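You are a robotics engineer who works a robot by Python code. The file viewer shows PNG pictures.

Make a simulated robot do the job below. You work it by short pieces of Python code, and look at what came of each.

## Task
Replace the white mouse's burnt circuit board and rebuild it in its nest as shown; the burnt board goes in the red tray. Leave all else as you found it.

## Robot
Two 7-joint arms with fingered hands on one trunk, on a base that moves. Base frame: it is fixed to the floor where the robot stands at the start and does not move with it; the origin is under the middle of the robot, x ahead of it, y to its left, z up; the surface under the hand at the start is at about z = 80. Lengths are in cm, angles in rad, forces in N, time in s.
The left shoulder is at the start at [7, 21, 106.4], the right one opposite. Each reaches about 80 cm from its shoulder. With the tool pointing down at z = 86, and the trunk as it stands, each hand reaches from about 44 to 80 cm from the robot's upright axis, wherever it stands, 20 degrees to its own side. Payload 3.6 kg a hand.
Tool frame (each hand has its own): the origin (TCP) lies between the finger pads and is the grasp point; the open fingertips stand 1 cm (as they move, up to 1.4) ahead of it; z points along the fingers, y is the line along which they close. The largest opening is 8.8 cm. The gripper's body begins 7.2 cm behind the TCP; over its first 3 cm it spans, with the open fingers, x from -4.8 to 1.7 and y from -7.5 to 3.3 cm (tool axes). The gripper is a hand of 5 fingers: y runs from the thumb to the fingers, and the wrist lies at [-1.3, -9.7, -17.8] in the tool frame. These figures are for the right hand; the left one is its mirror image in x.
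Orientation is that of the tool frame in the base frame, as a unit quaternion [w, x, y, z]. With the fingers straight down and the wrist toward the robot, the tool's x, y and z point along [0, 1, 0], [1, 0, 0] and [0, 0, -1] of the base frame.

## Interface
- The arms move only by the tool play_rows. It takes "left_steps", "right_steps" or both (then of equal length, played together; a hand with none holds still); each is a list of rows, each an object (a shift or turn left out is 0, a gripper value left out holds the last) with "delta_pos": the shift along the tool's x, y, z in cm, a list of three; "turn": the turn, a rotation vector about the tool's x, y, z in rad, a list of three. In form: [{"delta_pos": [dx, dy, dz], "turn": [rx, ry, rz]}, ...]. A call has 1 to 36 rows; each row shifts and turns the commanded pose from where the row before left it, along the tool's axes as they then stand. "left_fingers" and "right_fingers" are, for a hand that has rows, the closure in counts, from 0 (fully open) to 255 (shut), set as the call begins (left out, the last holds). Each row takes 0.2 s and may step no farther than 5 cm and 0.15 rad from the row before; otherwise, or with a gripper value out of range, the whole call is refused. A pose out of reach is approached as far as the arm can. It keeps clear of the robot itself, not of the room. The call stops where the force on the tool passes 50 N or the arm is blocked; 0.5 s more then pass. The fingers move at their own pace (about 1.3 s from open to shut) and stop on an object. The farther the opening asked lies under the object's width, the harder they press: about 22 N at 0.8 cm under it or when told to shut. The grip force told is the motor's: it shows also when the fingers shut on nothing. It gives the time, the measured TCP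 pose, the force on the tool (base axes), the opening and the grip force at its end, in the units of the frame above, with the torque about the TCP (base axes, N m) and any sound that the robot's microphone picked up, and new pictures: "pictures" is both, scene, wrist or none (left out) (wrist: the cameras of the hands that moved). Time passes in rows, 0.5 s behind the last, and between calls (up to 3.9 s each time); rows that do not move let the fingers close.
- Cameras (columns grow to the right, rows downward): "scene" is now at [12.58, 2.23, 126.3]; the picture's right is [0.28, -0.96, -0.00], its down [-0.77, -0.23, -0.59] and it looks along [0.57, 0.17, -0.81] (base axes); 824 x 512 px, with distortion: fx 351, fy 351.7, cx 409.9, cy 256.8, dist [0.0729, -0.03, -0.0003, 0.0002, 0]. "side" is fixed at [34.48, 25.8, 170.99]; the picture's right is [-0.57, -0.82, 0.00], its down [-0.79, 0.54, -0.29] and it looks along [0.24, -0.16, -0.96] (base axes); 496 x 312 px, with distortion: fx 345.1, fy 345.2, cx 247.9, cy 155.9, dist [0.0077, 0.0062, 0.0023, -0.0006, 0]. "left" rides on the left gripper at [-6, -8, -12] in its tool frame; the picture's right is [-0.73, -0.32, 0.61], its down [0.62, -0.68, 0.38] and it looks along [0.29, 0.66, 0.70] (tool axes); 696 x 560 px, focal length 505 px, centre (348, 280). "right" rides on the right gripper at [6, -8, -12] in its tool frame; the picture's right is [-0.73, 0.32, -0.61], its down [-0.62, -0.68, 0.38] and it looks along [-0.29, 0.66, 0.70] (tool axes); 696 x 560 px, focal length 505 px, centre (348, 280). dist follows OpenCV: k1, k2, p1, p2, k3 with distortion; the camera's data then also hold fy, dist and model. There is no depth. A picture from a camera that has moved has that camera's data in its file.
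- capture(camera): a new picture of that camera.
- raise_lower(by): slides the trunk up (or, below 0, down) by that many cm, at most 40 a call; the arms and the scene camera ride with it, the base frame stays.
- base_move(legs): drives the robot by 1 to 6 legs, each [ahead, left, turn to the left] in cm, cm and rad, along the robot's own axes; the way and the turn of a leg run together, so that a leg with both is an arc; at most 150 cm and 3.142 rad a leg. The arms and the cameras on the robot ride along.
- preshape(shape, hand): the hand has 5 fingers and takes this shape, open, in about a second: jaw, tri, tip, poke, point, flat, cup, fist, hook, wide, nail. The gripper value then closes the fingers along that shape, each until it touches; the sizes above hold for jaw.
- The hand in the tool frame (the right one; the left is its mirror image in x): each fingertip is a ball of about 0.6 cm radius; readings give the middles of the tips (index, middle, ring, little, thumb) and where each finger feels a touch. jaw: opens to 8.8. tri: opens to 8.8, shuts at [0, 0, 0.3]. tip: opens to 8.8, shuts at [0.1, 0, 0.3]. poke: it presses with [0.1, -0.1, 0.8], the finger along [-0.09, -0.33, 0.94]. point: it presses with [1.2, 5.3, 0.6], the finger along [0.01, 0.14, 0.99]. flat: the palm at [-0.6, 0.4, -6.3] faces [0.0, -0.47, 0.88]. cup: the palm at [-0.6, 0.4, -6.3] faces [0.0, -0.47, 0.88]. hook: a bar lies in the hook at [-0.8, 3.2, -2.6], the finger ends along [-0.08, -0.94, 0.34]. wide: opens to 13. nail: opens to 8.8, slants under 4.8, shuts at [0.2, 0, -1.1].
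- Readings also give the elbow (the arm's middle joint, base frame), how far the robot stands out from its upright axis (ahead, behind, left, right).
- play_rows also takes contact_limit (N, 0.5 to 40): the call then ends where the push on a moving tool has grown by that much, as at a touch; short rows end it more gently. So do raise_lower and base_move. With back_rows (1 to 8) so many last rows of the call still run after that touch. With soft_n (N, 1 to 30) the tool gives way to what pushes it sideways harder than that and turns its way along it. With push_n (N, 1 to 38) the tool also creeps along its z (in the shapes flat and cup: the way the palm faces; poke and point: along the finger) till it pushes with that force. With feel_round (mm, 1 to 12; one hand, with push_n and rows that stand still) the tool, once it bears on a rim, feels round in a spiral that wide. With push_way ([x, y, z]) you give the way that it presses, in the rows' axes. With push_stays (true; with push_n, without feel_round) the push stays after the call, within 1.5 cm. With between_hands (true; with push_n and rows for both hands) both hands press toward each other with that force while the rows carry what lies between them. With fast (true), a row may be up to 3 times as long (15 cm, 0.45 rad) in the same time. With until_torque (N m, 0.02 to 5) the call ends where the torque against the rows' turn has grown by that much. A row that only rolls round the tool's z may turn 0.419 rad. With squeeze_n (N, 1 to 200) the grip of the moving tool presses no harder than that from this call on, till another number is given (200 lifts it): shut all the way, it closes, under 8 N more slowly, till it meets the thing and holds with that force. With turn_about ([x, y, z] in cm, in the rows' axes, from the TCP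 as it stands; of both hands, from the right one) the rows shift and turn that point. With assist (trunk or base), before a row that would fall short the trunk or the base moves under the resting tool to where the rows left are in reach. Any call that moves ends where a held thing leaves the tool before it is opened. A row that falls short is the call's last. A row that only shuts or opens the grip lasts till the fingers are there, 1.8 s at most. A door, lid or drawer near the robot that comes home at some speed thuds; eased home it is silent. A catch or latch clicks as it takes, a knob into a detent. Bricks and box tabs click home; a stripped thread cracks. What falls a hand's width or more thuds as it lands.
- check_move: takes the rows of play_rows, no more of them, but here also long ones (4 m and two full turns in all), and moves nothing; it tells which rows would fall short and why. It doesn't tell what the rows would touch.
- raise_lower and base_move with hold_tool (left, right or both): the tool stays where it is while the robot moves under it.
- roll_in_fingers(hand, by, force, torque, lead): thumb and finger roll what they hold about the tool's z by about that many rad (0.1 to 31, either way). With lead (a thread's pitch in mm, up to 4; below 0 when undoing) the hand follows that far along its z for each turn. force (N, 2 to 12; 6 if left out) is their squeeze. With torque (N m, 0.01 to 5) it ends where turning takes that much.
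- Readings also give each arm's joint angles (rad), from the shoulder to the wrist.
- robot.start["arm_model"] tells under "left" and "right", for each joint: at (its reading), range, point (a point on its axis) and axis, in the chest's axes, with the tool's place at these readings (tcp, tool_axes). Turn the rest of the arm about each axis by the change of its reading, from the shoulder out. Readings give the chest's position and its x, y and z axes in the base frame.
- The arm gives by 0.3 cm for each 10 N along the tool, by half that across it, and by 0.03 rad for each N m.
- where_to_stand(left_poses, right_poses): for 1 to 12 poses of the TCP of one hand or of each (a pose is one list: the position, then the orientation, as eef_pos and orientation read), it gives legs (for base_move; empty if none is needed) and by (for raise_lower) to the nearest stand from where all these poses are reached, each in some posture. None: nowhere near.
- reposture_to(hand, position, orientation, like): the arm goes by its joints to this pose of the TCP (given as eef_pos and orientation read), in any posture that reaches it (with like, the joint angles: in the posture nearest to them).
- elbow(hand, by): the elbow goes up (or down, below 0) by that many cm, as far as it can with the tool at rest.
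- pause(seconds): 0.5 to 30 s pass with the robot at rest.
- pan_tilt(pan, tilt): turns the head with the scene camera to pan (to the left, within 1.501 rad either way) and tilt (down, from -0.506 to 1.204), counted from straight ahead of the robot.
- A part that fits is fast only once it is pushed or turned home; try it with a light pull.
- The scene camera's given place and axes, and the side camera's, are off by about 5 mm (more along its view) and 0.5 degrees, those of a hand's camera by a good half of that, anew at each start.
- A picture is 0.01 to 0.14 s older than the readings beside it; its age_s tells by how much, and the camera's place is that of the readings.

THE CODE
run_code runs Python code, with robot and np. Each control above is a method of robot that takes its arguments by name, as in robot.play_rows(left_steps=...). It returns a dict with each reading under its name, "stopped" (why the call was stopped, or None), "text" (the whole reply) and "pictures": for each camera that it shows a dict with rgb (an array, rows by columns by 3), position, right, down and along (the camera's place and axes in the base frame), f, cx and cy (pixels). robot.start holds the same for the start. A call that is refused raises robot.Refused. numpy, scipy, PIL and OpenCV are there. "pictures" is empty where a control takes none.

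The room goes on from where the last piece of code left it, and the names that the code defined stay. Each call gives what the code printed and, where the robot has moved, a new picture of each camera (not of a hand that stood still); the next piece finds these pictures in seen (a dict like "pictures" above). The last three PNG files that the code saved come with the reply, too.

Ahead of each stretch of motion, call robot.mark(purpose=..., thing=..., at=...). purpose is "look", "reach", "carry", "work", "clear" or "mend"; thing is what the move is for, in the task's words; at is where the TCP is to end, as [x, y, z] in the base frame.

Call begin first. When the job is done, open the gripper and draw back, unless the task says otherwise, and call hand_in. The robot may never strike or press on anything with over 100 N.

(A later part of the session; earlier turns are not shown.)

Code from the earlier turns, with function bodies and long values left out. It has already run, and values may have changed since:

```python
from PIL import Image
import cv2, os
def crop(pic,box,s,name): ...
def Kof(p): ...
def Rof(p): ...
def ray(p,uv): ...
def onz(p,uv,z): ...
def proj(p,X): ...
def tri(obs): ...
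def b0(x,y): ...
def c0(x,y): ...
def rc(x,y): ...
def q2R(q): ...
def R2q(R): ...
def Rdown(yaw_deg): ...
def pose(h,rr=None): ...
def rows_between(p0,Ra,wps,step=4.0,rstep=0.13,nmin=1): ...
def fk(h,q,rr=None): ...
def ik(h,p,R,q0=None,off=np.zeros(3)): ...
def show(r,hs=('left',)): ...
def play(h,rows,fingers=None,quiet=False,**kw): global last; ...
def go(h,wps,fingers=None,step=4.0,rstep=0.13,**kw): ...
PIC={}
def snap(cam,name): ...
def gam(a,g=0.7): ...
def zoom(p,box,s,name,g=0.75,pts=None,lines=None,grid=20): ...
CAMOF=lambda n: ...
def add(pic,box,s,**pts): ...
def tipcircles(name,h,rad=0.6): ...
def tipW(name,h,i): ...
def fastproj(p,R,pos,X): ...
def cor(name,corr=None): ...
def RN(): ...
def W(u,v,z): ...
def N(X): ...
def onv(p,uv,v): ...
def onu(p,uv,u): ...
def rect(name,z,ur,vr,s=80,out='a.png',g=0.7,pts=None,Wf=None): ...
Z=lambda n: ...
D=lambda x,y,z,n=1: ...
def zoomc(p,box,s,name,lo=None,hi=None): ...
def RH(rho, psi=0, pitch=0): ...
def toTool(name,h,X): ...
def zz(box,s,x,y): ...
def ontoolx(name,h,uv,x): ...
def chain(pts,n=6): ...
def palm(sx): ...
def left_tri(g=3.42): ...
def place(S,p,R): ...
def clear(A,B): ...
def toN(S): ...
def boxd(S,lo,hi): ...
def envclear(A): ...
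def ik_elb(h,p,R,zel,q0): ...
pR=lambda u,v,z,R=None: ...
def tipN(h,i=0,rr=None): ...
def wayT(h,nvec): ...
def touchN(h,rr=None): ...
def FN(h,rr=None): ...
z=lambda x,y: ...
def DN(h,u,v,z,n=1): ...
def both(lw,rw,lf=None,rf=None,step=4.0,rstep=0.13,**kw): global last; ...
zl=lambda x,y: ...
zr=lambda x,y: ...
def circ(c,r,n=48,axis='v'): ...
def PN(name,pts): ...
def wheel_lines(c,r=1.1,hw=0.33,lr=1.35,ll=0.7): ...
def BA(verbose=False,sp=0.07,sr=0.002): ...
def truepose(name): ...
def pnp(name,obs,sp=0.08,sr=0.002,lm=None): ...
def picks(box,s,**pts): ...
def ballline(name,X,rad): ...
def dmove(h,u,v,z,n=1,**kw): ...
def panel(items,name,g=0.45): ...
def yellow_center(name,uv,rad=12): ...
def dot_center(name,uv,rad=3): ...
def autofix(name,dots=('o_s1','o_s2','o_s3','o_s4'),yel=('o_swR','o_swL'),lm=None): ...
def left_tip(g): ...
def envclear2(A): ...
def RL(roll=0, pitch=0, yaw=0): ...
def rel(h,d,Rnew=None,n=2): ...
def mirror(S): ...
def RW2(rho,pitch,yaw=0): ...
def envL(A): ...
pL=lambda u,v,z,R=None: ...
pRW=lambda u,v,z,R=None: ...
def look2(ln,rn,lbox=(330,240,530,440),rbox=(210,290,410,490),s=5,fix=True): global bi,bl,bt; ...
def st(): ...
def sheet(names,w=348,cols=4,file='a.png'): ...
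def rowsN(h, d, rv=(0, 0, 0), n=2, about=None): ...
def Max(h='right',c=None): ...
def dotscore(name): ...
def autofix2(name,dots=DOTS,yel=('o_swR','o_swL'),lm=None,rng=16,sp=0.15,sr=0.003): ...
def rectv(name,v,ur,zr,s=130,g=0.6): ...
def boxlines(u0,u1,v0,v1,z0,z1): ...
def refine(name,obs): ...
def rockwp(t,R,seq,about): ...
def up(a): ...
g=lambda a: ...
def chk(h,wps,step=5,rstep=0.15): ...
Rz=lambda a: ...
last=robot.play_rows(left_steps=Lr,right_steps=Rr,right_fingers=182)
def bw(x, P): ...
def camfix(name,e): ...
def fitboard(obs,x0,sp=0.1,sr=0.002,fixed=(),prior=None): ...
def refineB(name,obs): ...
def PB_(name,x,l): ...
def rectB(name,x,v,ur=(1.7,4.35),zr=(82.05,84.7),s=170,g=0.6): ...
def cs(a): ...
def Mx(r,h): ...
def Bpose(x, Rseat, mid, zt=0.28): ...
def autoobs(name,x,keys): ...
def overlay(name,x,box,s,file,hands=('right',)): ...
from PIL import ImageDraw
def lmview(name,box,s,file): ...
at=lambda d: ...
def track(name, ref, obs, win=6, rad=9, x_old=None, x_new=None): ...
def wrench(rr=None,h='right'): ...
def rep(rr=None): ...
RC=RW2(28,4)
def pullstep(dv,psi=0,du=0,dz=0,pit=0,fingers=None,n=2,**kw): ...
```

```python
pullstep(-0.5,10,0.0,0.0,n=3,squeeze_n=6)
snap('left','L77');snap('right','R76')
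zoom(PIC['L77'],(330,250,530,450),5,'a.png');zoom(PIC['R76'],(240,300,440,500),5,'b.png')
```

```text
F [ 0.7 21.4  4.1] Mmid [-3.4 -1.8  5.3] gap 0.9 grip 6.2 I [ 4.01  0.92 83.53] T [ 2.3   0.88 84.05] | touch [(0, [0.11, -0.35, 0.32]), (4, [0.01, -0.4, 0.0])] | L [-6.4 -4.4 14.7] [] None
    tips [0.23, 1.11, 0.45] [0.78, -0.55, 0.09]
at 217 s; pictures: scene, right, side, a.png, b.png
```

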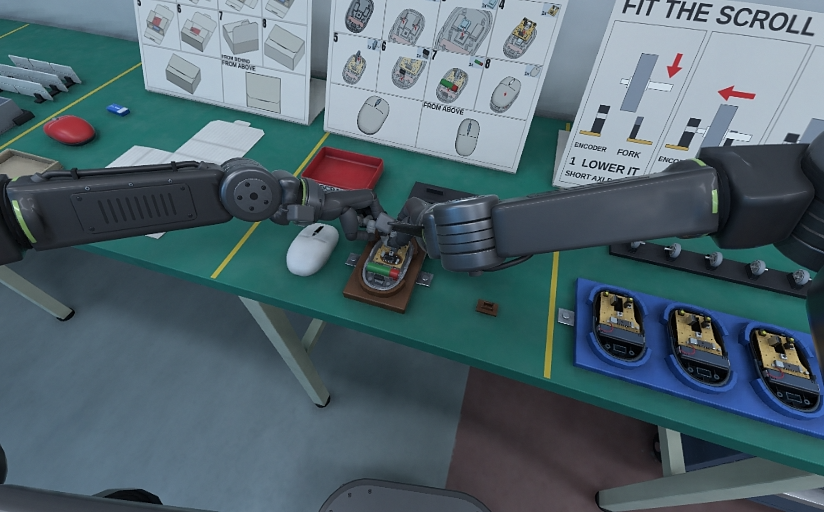

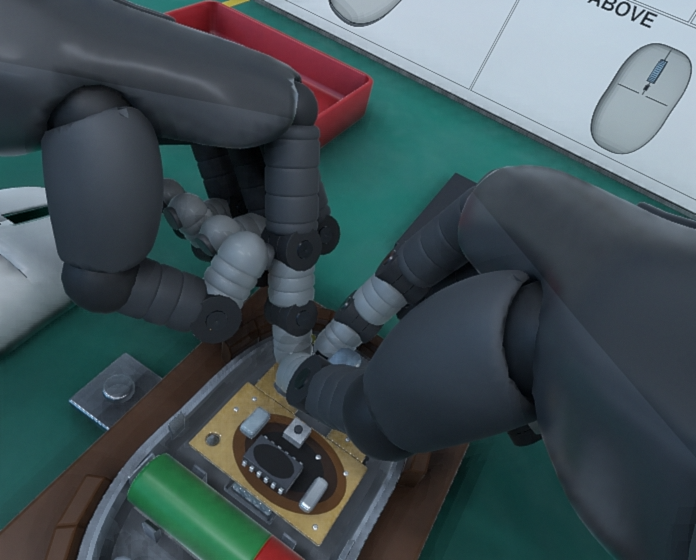

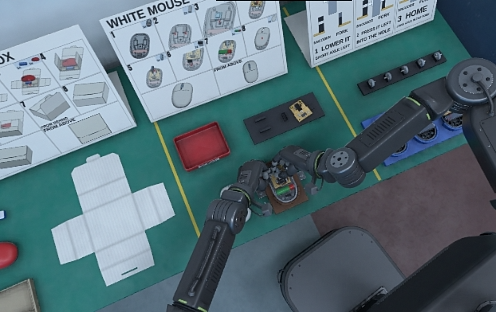

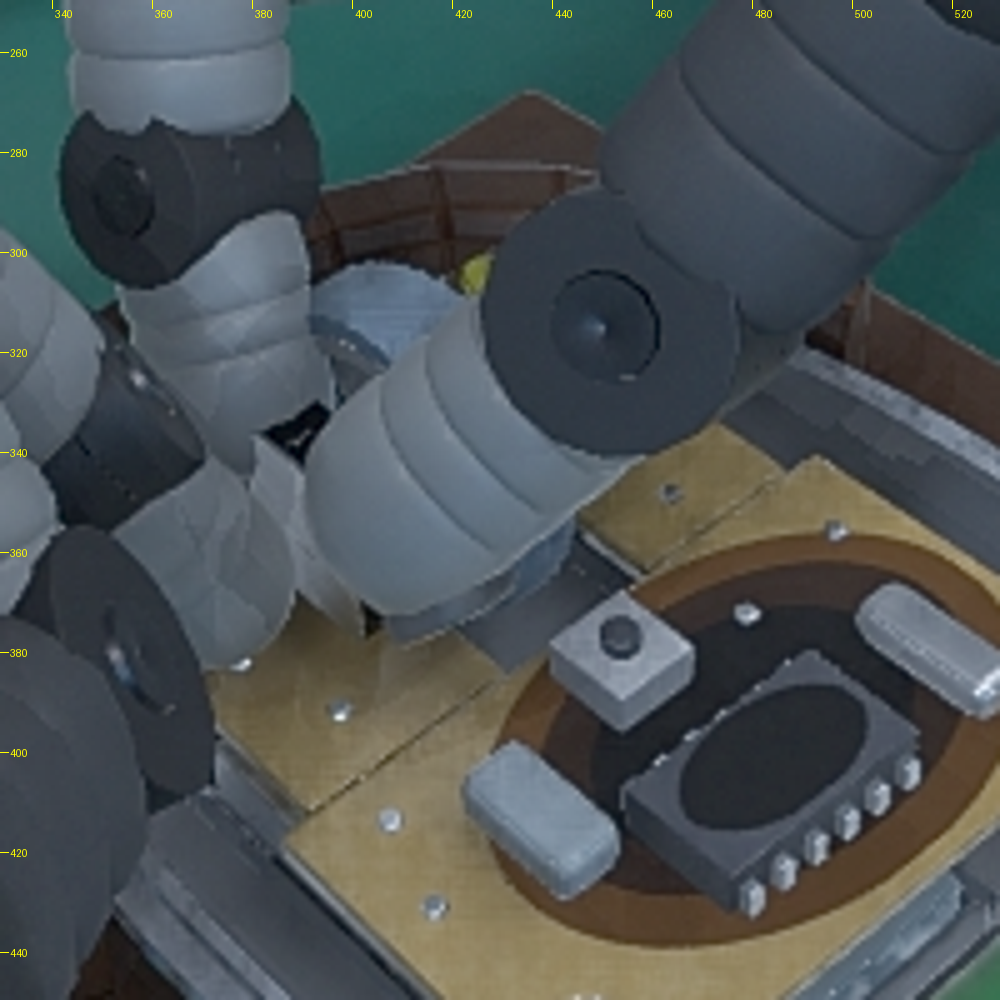

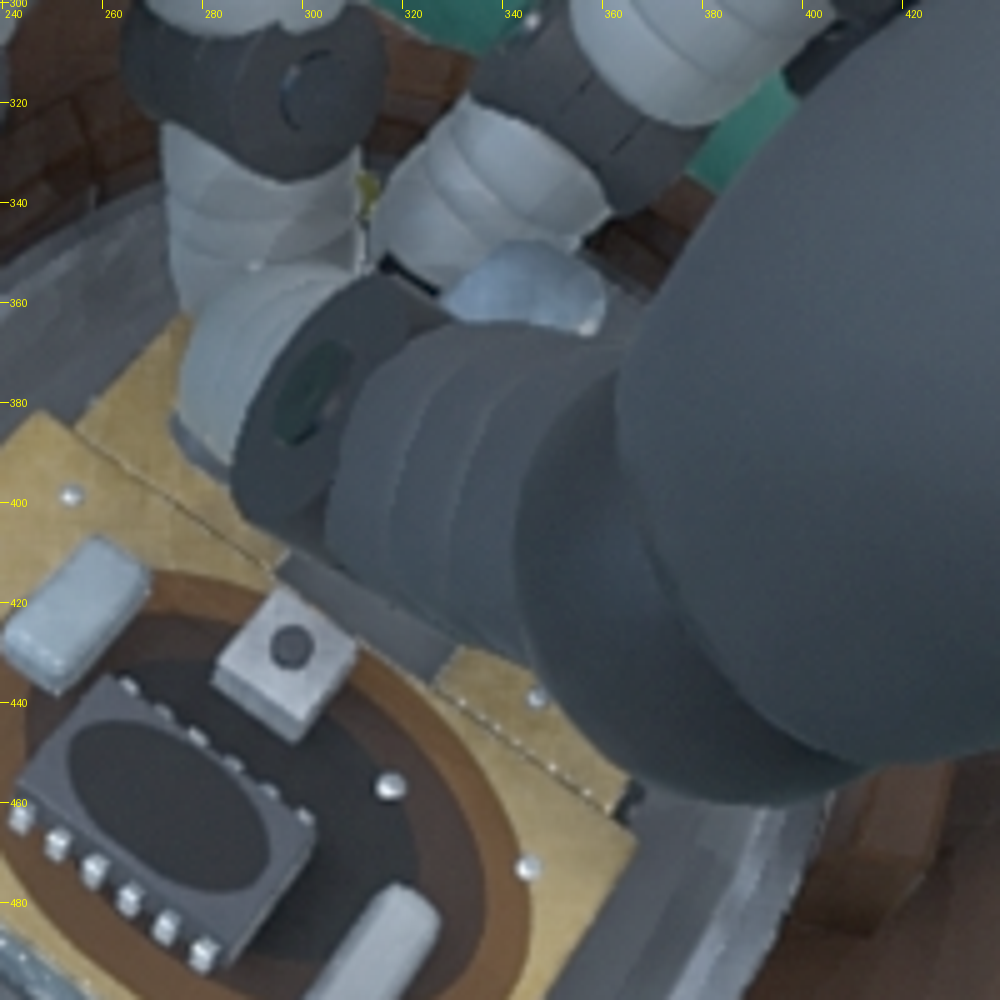

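```python
pullstep(-0.35,4,0.0,-0.15,pit=-9,n=3,squeeze_n=7)
snap('left','L78');snap('right','R77')
zoom(PIC['L78'],(330,250,530,450),5,'a.png');zoom(PIC['R77'],(240,300,440,500),5,'b.png')
```

```text
F [-2.2 26.9  5.6] Mmid [-8.  -2.1  7. ] gap 0.91 grip 6.8 I [ 4.09  0.64 83.51] T [ 2.26  0.82 83.91] | touch [(0, [-0.06, -0.23, 0.31]), (4, [-0.07, -0.52, 0.03])] | L [-6.6 -4.7 14.9] [] None
    tips [0.2, 1.21, 0.42] [1.14, -0.37, 0.02]
at 219 s; pictures: scene, right, side, a.png, b.png
```

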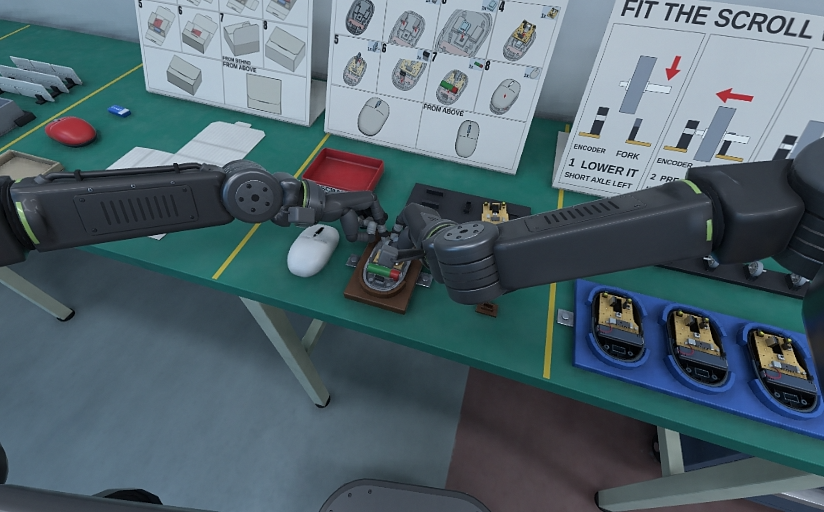

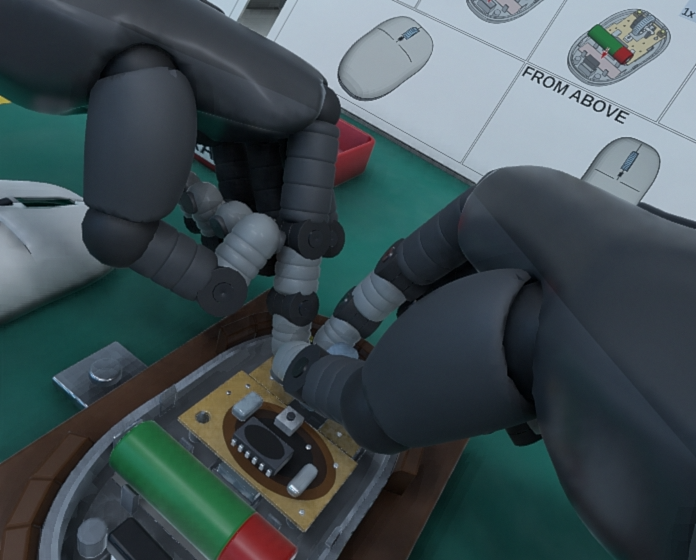

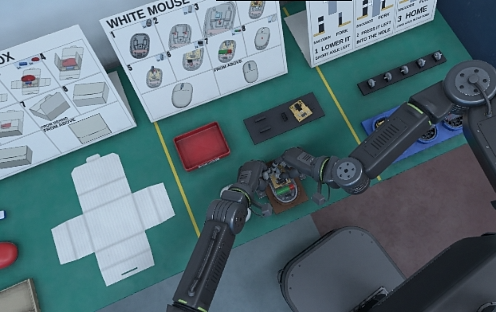

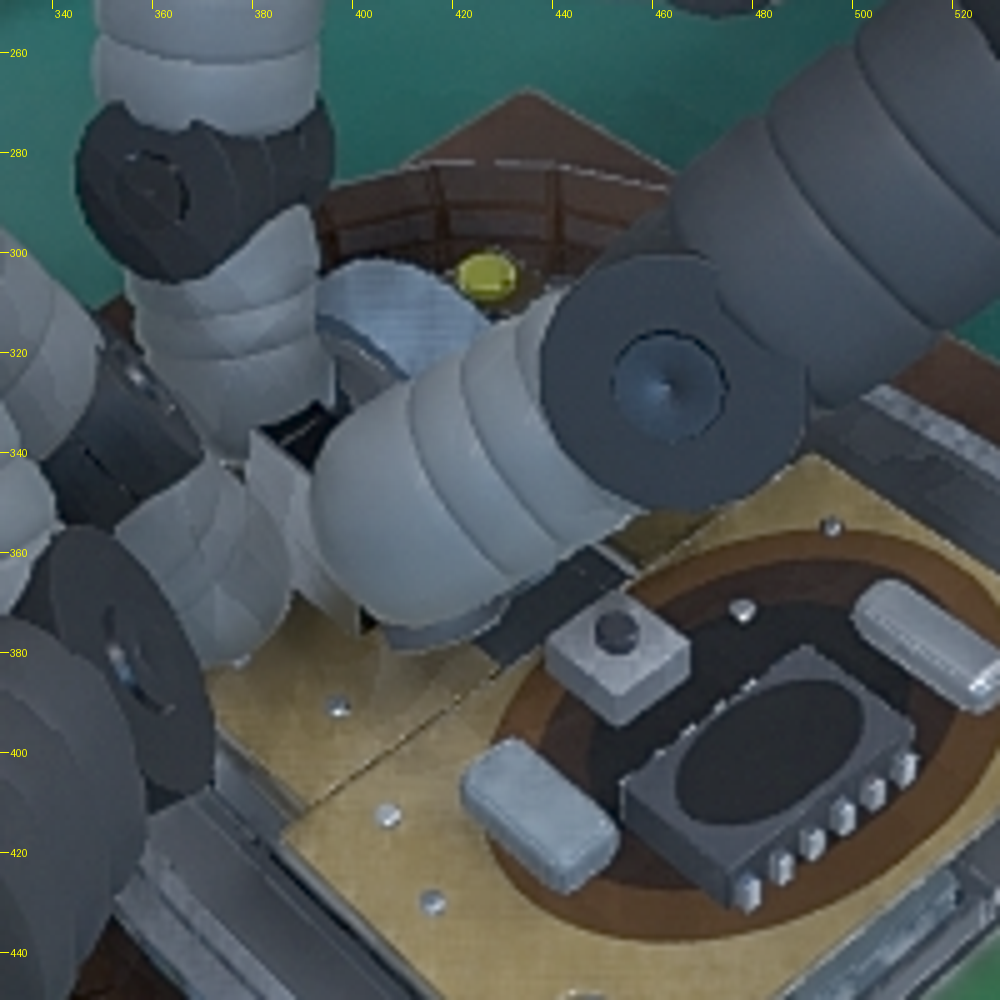

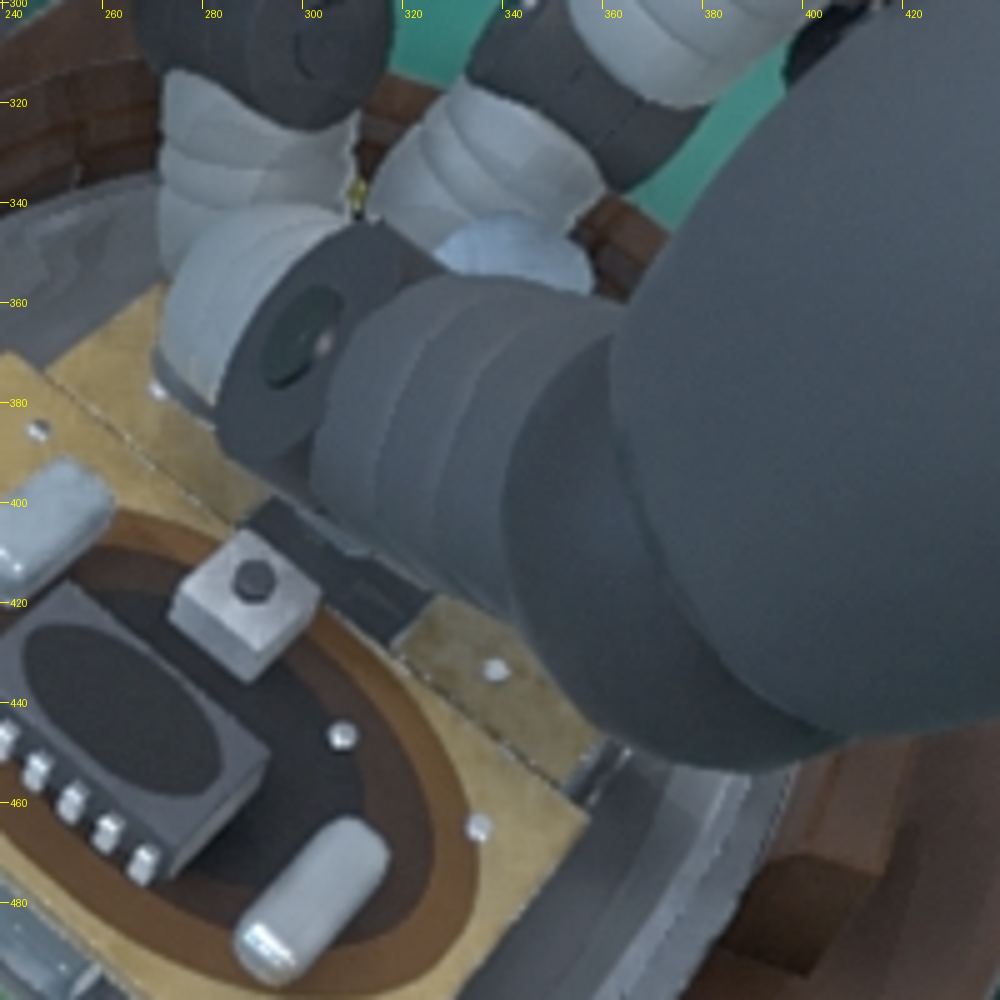

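```python
pullstep(-0.15,6,0.1,-0.3,n=3)
snap('left','L79');snap('right','R78')
zoom(PIC['L79'],(330,250,530,450),5,'a.png');zoom(PIC['R78'],(240,300,440,500),5,'b.png')
```

```text
F [-4.8 29.2  9.7] Mmid [-2.2  3.8  6. ] gap 0.9 grip 7.1 I [ 4.    0.65 83.67] T [ 2.07  0.75 84.06] | touch [(0, [-0.03, -0.31, 0.16]), (4, [0.01, -0.42, -0.02])] | L [-6.1 -5.4 14.3] [] None
    tips [0.25, 1.4, 0.33] [1.34, -0.19, -0.09]
at 220 s; pictures: scene, right, side, a.png, b.png
```

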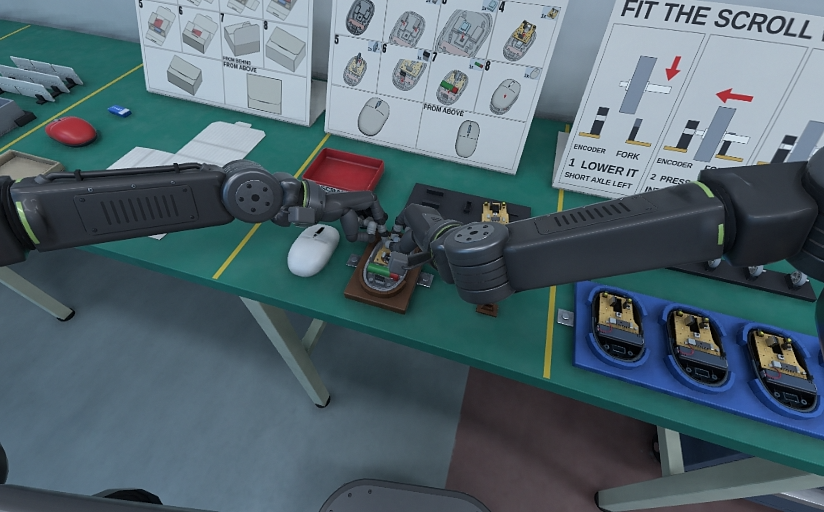

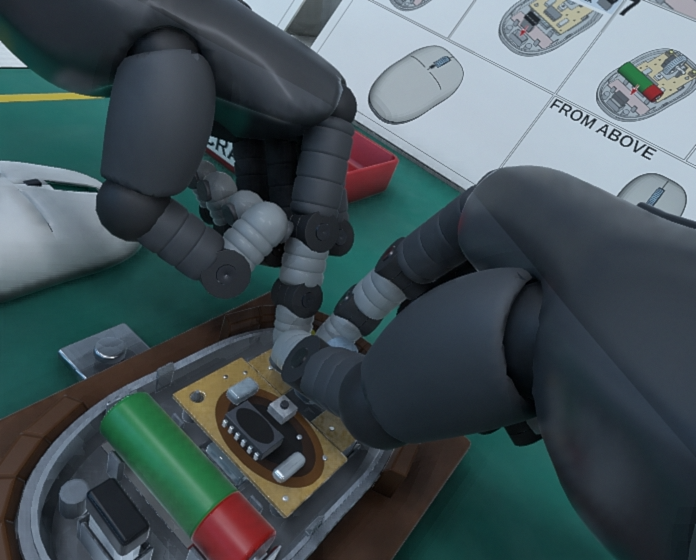

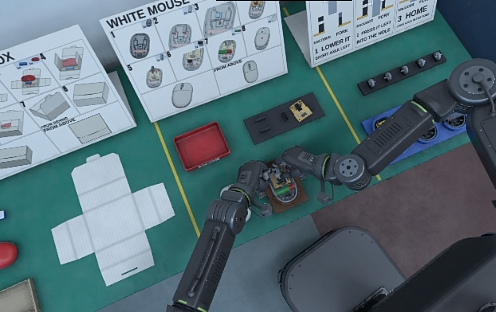

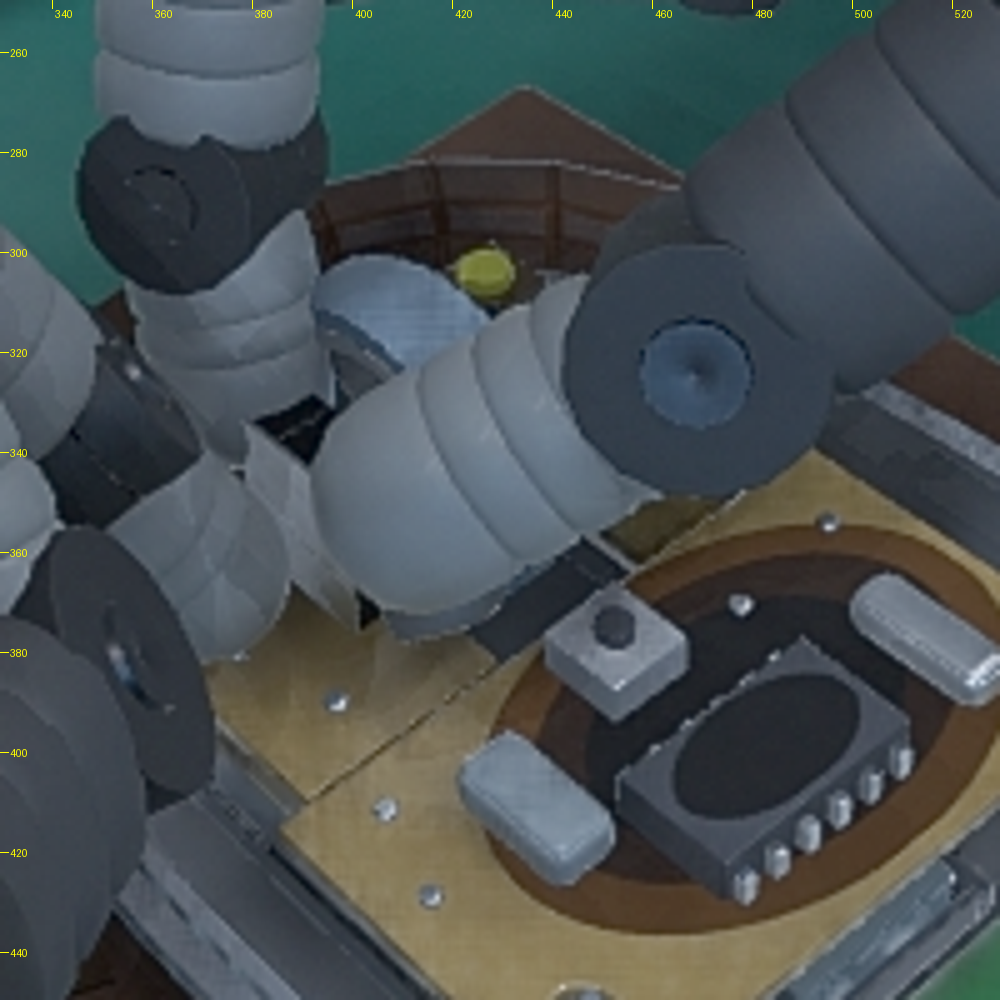

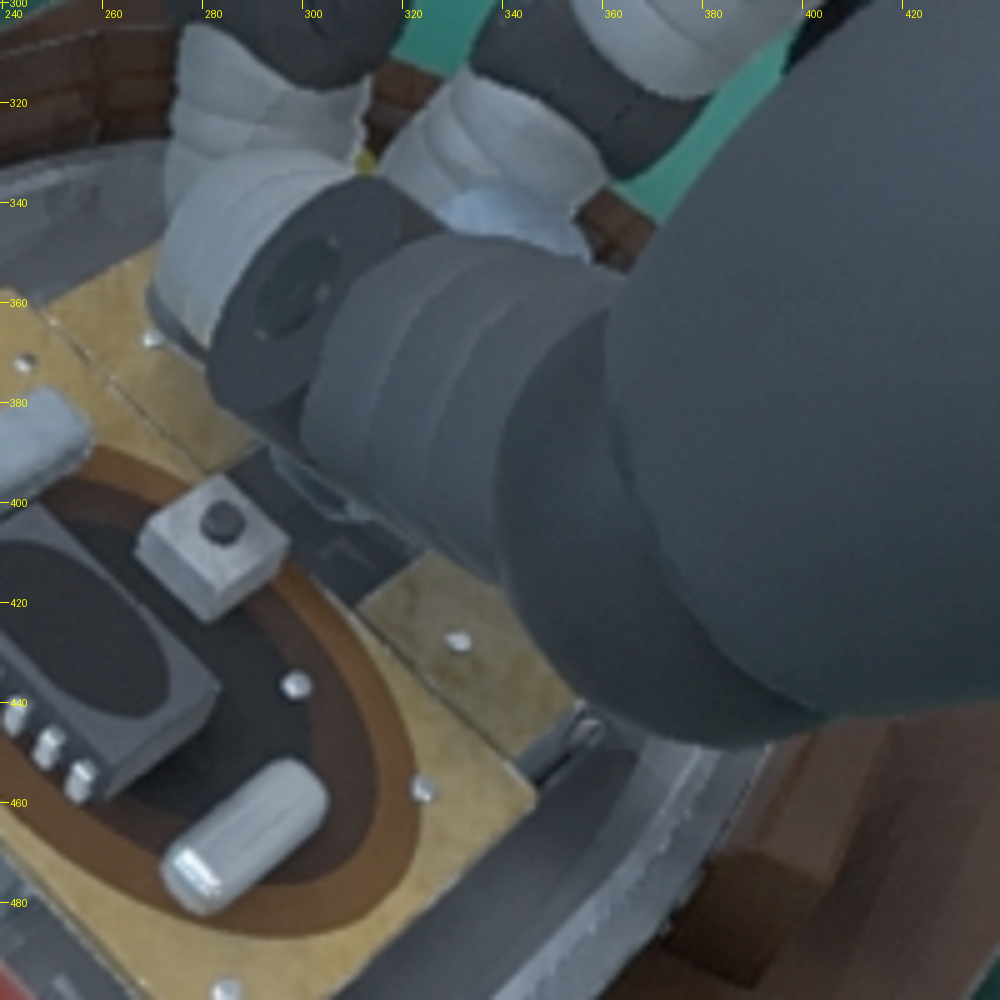

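```python
robot.mark(purpose='mend',thing='scroll wheel (ease the pull off)',at=pRW(3.05,0.9,83.6,RC).tolist())
zt=RN().T@pose('right')[1][:,2]
play('right',rowsN('right',(-0.1,1.25,0.3),22*zt+np.array([0,7,0]),4,about=tipN('right',0))+Z(2),quiet=True);rep()
snap('left','L80');snap('right','R79')
names=[n for n in PIC if n[0] in 'LR']
# where is panel 5 of the sheet?  intersect from two scene pictures is not needed: show thumbnails
ims=[]
for n in ['L0','L1','L2','L3','L35','L61','L62','L63','L64','R0','R1','R2','R60','R61','R62','R63']:
    im=Image.fromarray(PIC[n]['rgb']).resize((348,280));ImageDraw.Draw(im).text((3,3),n,fill=(255,255,0));ims.append(im)
S=Image.new('RGB',(348*4,280*4))
for i,im in enumerate(ims): S.paste(im,((i%4)*348,(i//4)*280))
S.save('a.png')
zoom(PIC['L80'],(330,250,530,450),5,'b.png')
```

```text
F [0.7 4.4 3.2] Mmid [-1.8  3.6 -0.1] gap 0.87 grip 7.6 I [ 3.98  0.75 83.63] T [ 2.69  0.92 83.92] | touch [(0, [-0.18, -0.25, -0.01]), (4, [0.04, -0.05, -0.46])] | L [-6.9  0.2 13.4] [] None
at 222 s; pictures: scene, right, side, a.png, b.png
```

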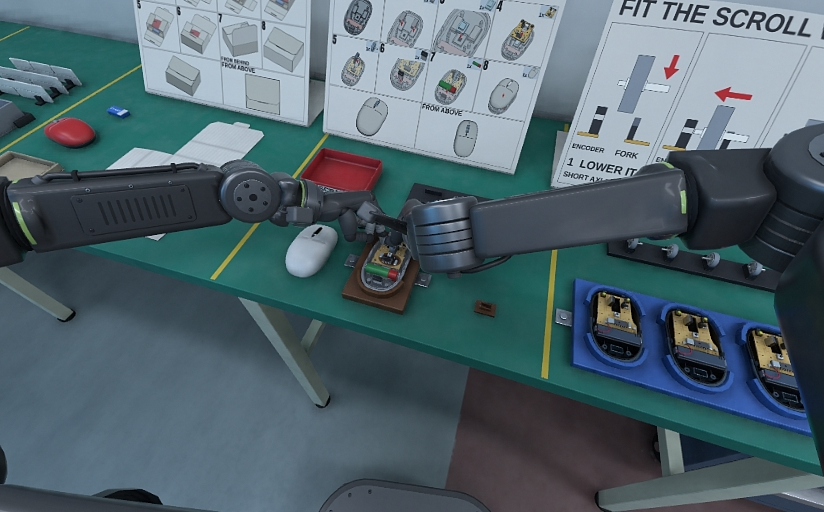

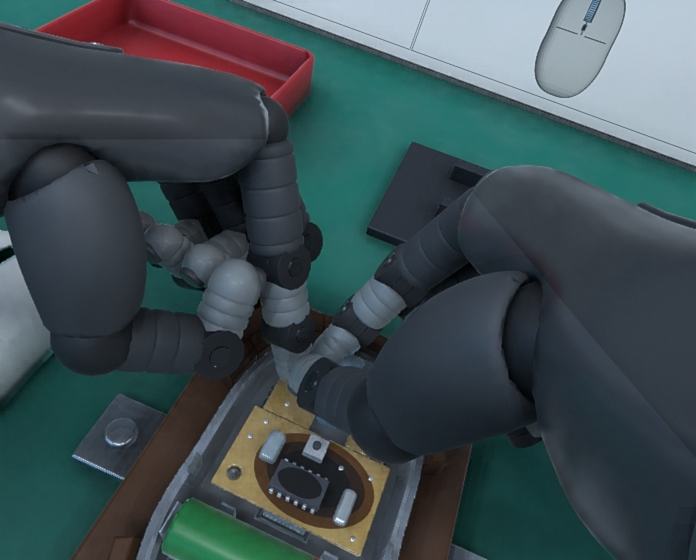

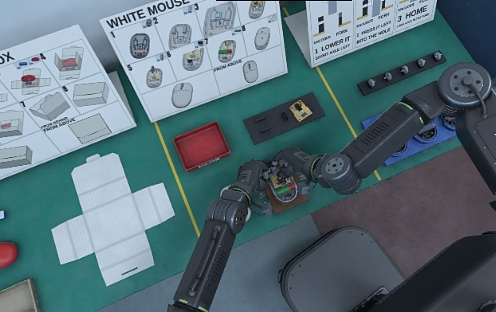

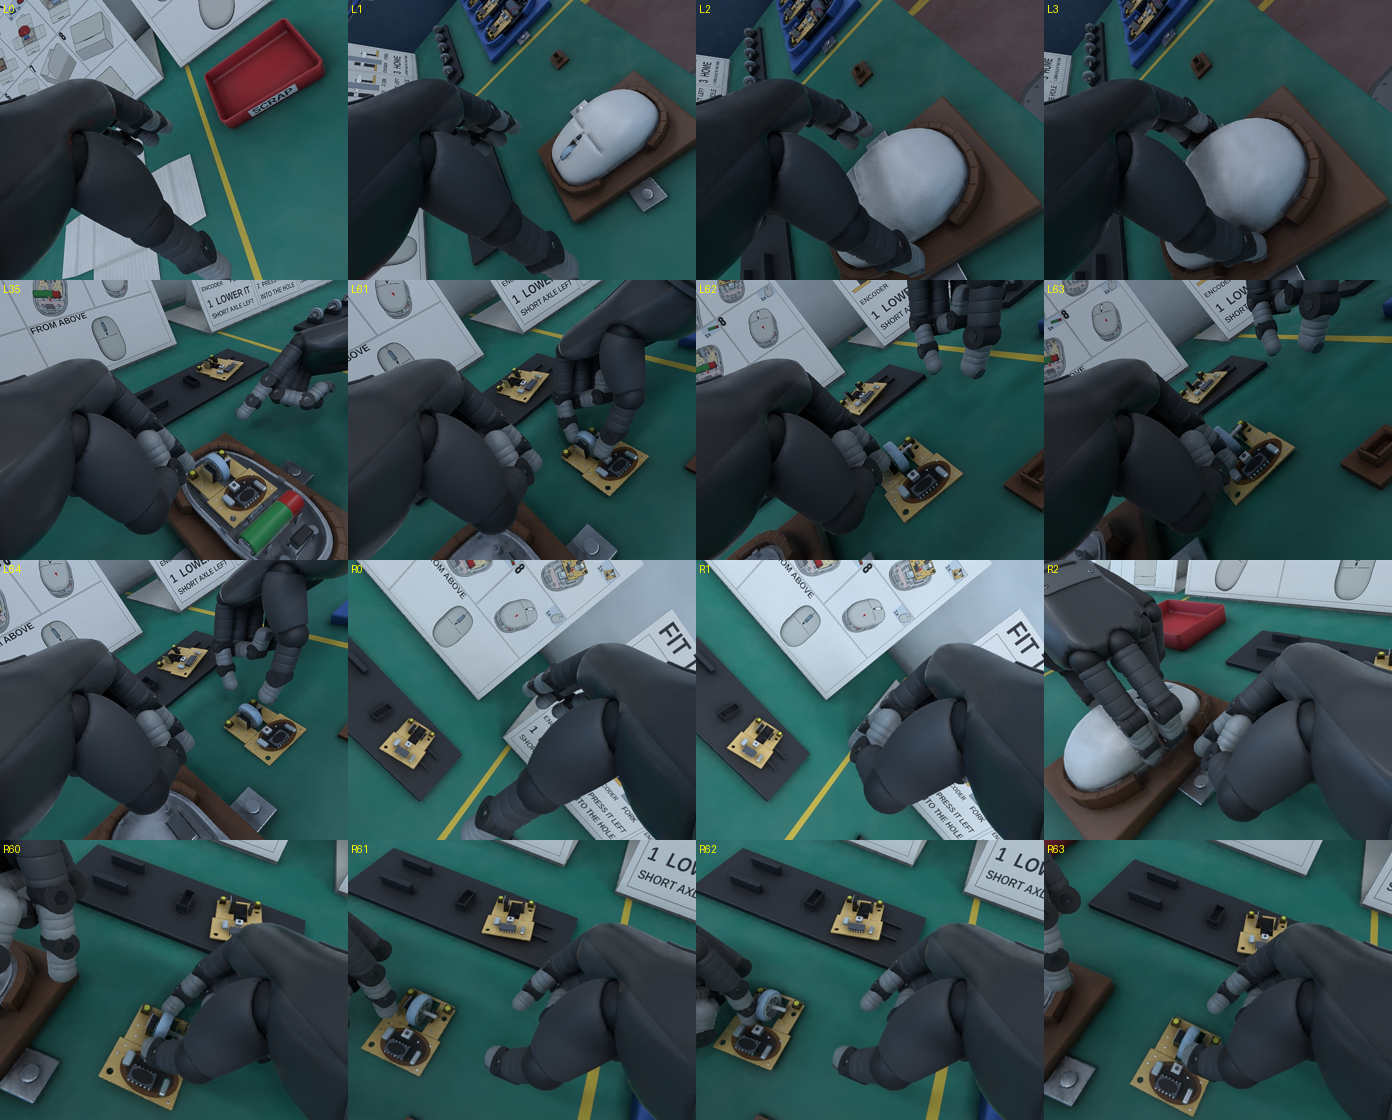

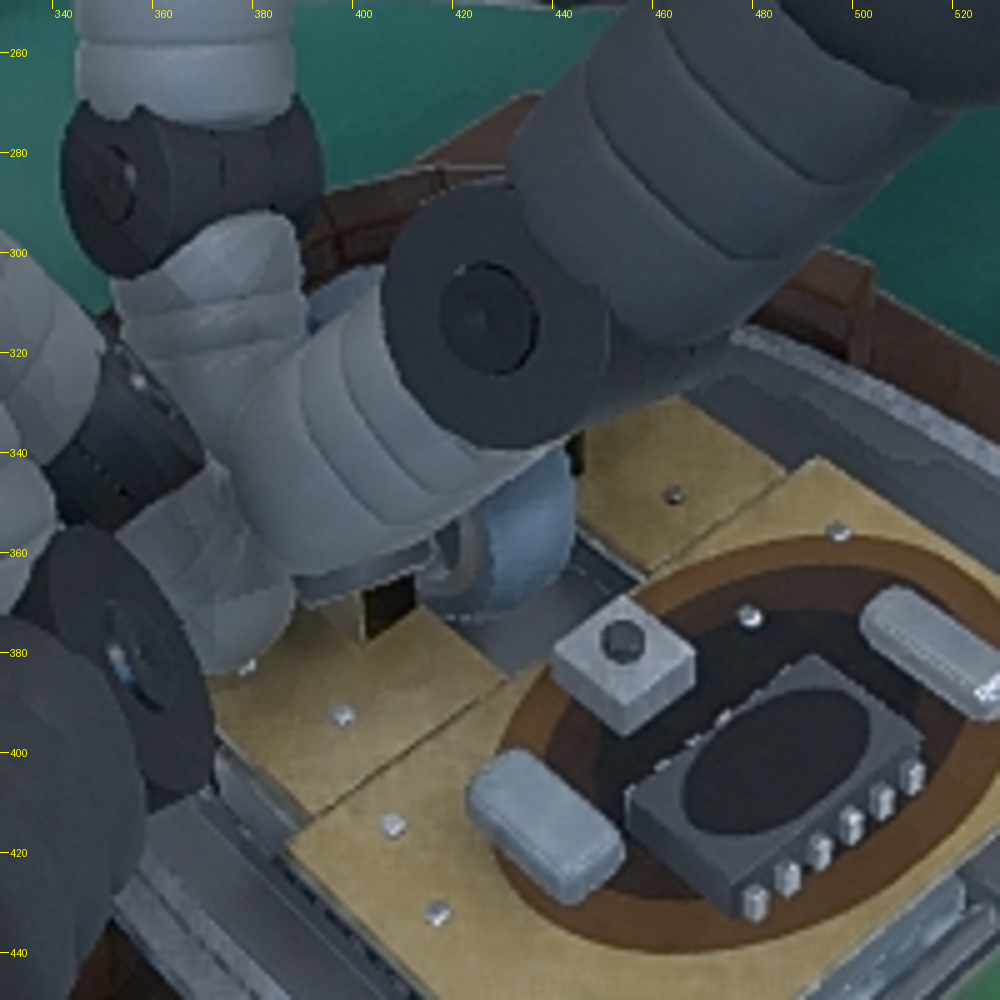

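```python
def stack(frames,box,s):
    ref=None;acc=None;k=0
    for rgb in frames:
        g=cv2.cvtColor(rgb,cv2.COLOR_RGB2GRAY).astype(np.float32)
        if ref is None:
            ref=g[box[1]:box[3],box[0]:box[2]];Wm=np.array([[1,0,box[0]],[0,1,box[1]]],np.float32)
        else:
            m=cv2.matchTemplate(g,ref,cv2.TM_CCOEFF_NORMED);_,sc,_,loc=cv2.minMaxLoc(m)
            if sc<0.5: continue
            Wm=np.array([[1,0,loc[0]],[0,1,loc[1]]],np.float32)
            try: cc,Wm=cv2.findTransformECC(ref,g,Wm,cv2.MOTION_AFFINE,(3,100,1e-6),None,1)
            except Exception: continue
            if cc<0.9: continue
        A=Wm@np.array([[1/s,0,0.5/s-0.5],[0,1/s,0.5/s-0.5],[0,0,1]])
        im=cv2.warpAffine(rgb.astype(np.float32),A,((box[2]-box[0])*s,(box[3]-box[1])*s),flags=cv2.INTER_LANCZOS4|cv2.WARP_INVERSE_MAP)
        acc=im if acc is None else acc+im;k+=1
    acc/=k;print('frames',k)
    acc=acc+1.2*(acc-cv2.GaussianBlur(acc,(0,0),s*0.8))
    return np.clip(acc,0,255).astype(np.uint8)
snap('scene','S16')
fr=[PIC[n]['rgb'] for n in ['S16']+[n for n in PIC if n[0]=='S' and n!='S16']]
Image.fromarray(stack(fr,(328,36,388,96),16)).save('a.png')
zoom(PIC['R78'],(370,0,696,130),4.5,'b.png',g=1)
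print([ (n,PIC[n]['rgb'].shape) for n in PIC if n[0]=='S'][:3])
```

```text
frames 14
[('S3', (512, 824, 3)), ('S0', (512, 824, 3)), ('S1', (512, 824, 3))]
at 222 s; pictures: a.png, b.png
```

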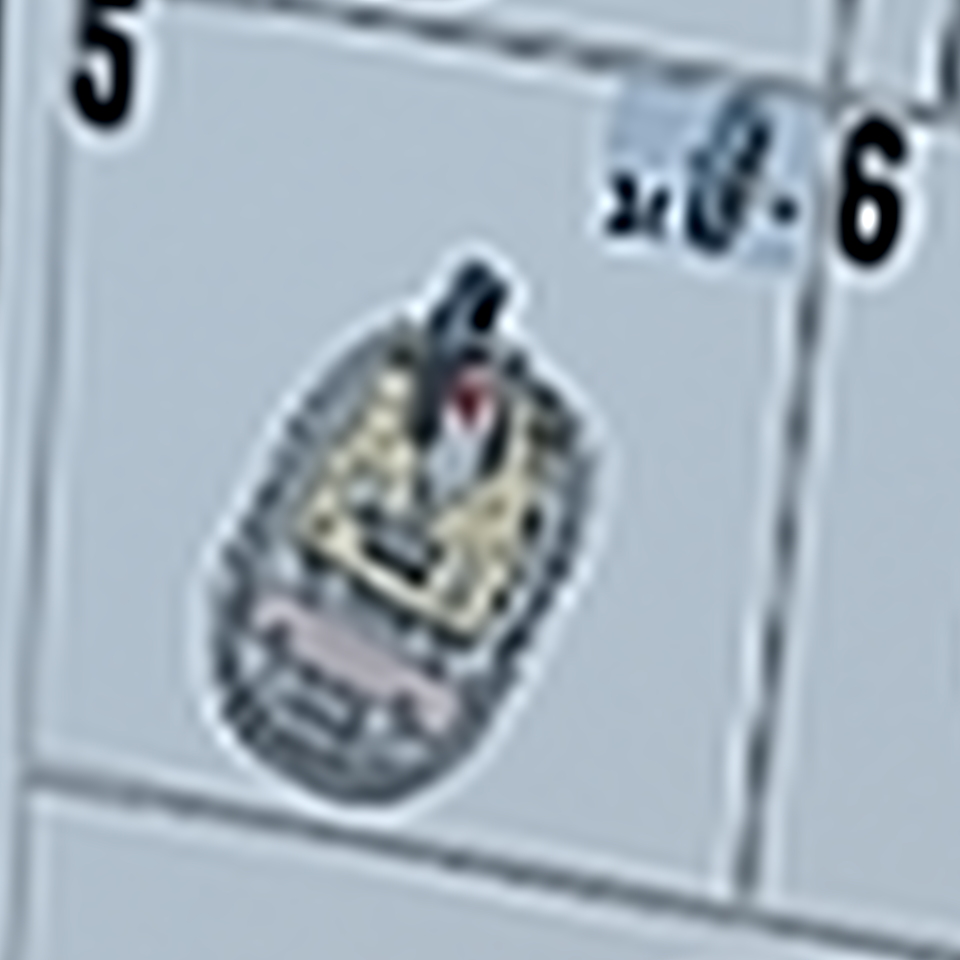

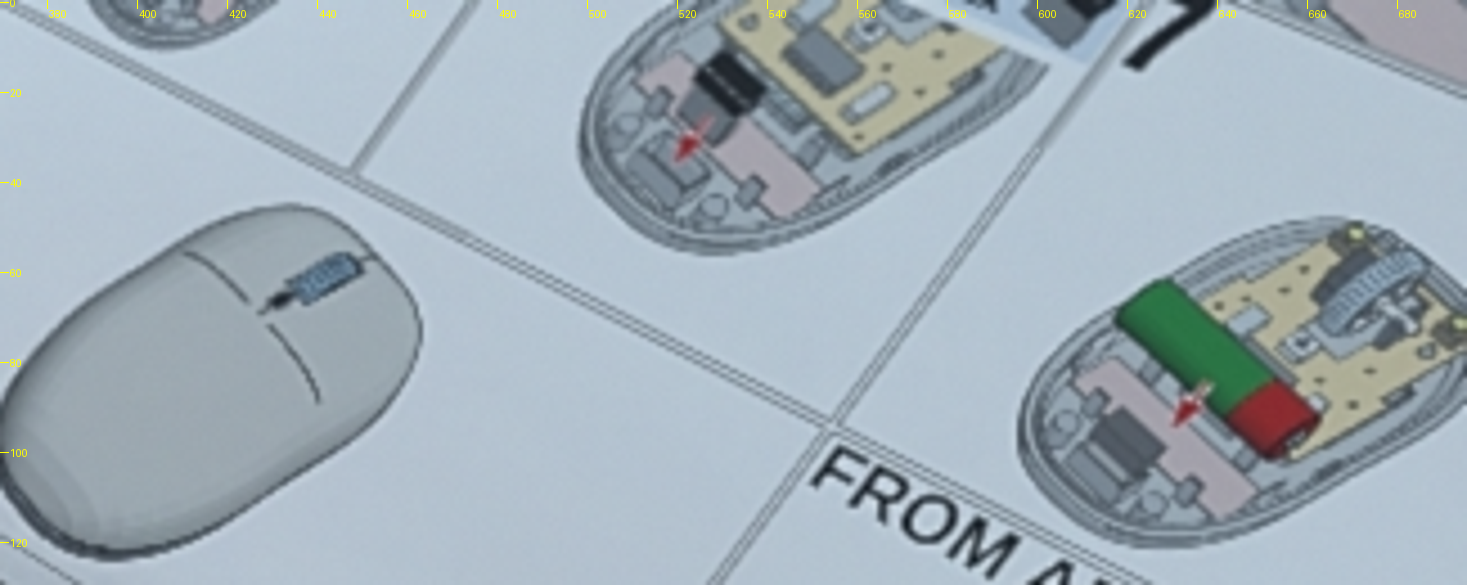

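```python
RC=RW2(28,-4)
robot.mark(purpose='mend',thing='scroll wheel (hook it at axle height)',at=pRW(3.05,1.0,83.35,RC).tolist())
go('right',[(pRW(3.1,1.05,84.05,RC),RC,3),(pRW(3.1,1.05,84.0,RC),RC,1)],fingers=214,squeeze_n=4,quiet=True);rep()
play('right',DN('right',0,0,-0.8,4)+Z(2),contact_limit=2.5,quiet=True);rep();print(last['right_fingertips'][0],last['right_fingertips'][4])
snap('left','L81');snap('right','R80')
zoom(PIC['L81'],(330,250,530,450),5,'a.png');zoom(PIC['R80'],(240,300,440,500),5,'b.png')
```

```text
F [-0.6 -0.1 -0.4] Mmid [-1.3 -3.5 -1.1] gap 1.69 grip 0.1 I [ 4.47  1.17 83.92] T [ 1.75  1.11 83.78] | touch [] | L [-6.7 -0.4 12.5] [] None
F [ 0.7  0.1 -0.2] Mmid [ 2.6  2.6 -1.8] gap 1.49 grip 4.4 I [ 4.48  1.19 83.52] T [ 2.12  1.18 83.45] | touch [(0, [-0.14, 0.04, -0.56]), (4, [0.23, -0.57, 0.11])] | L [-6.7 -0.1 13.7] [] stopped in row 4 (right hand): the force on the tool changed by as much as was asked; the commanded pose now lies on the row's line, as far along as the tool got
[0.12, 1.24, 0.29] [0.15, -1.12, 0.21]
at 225 s; pictures: scene, right, side, a.png, b.png
```

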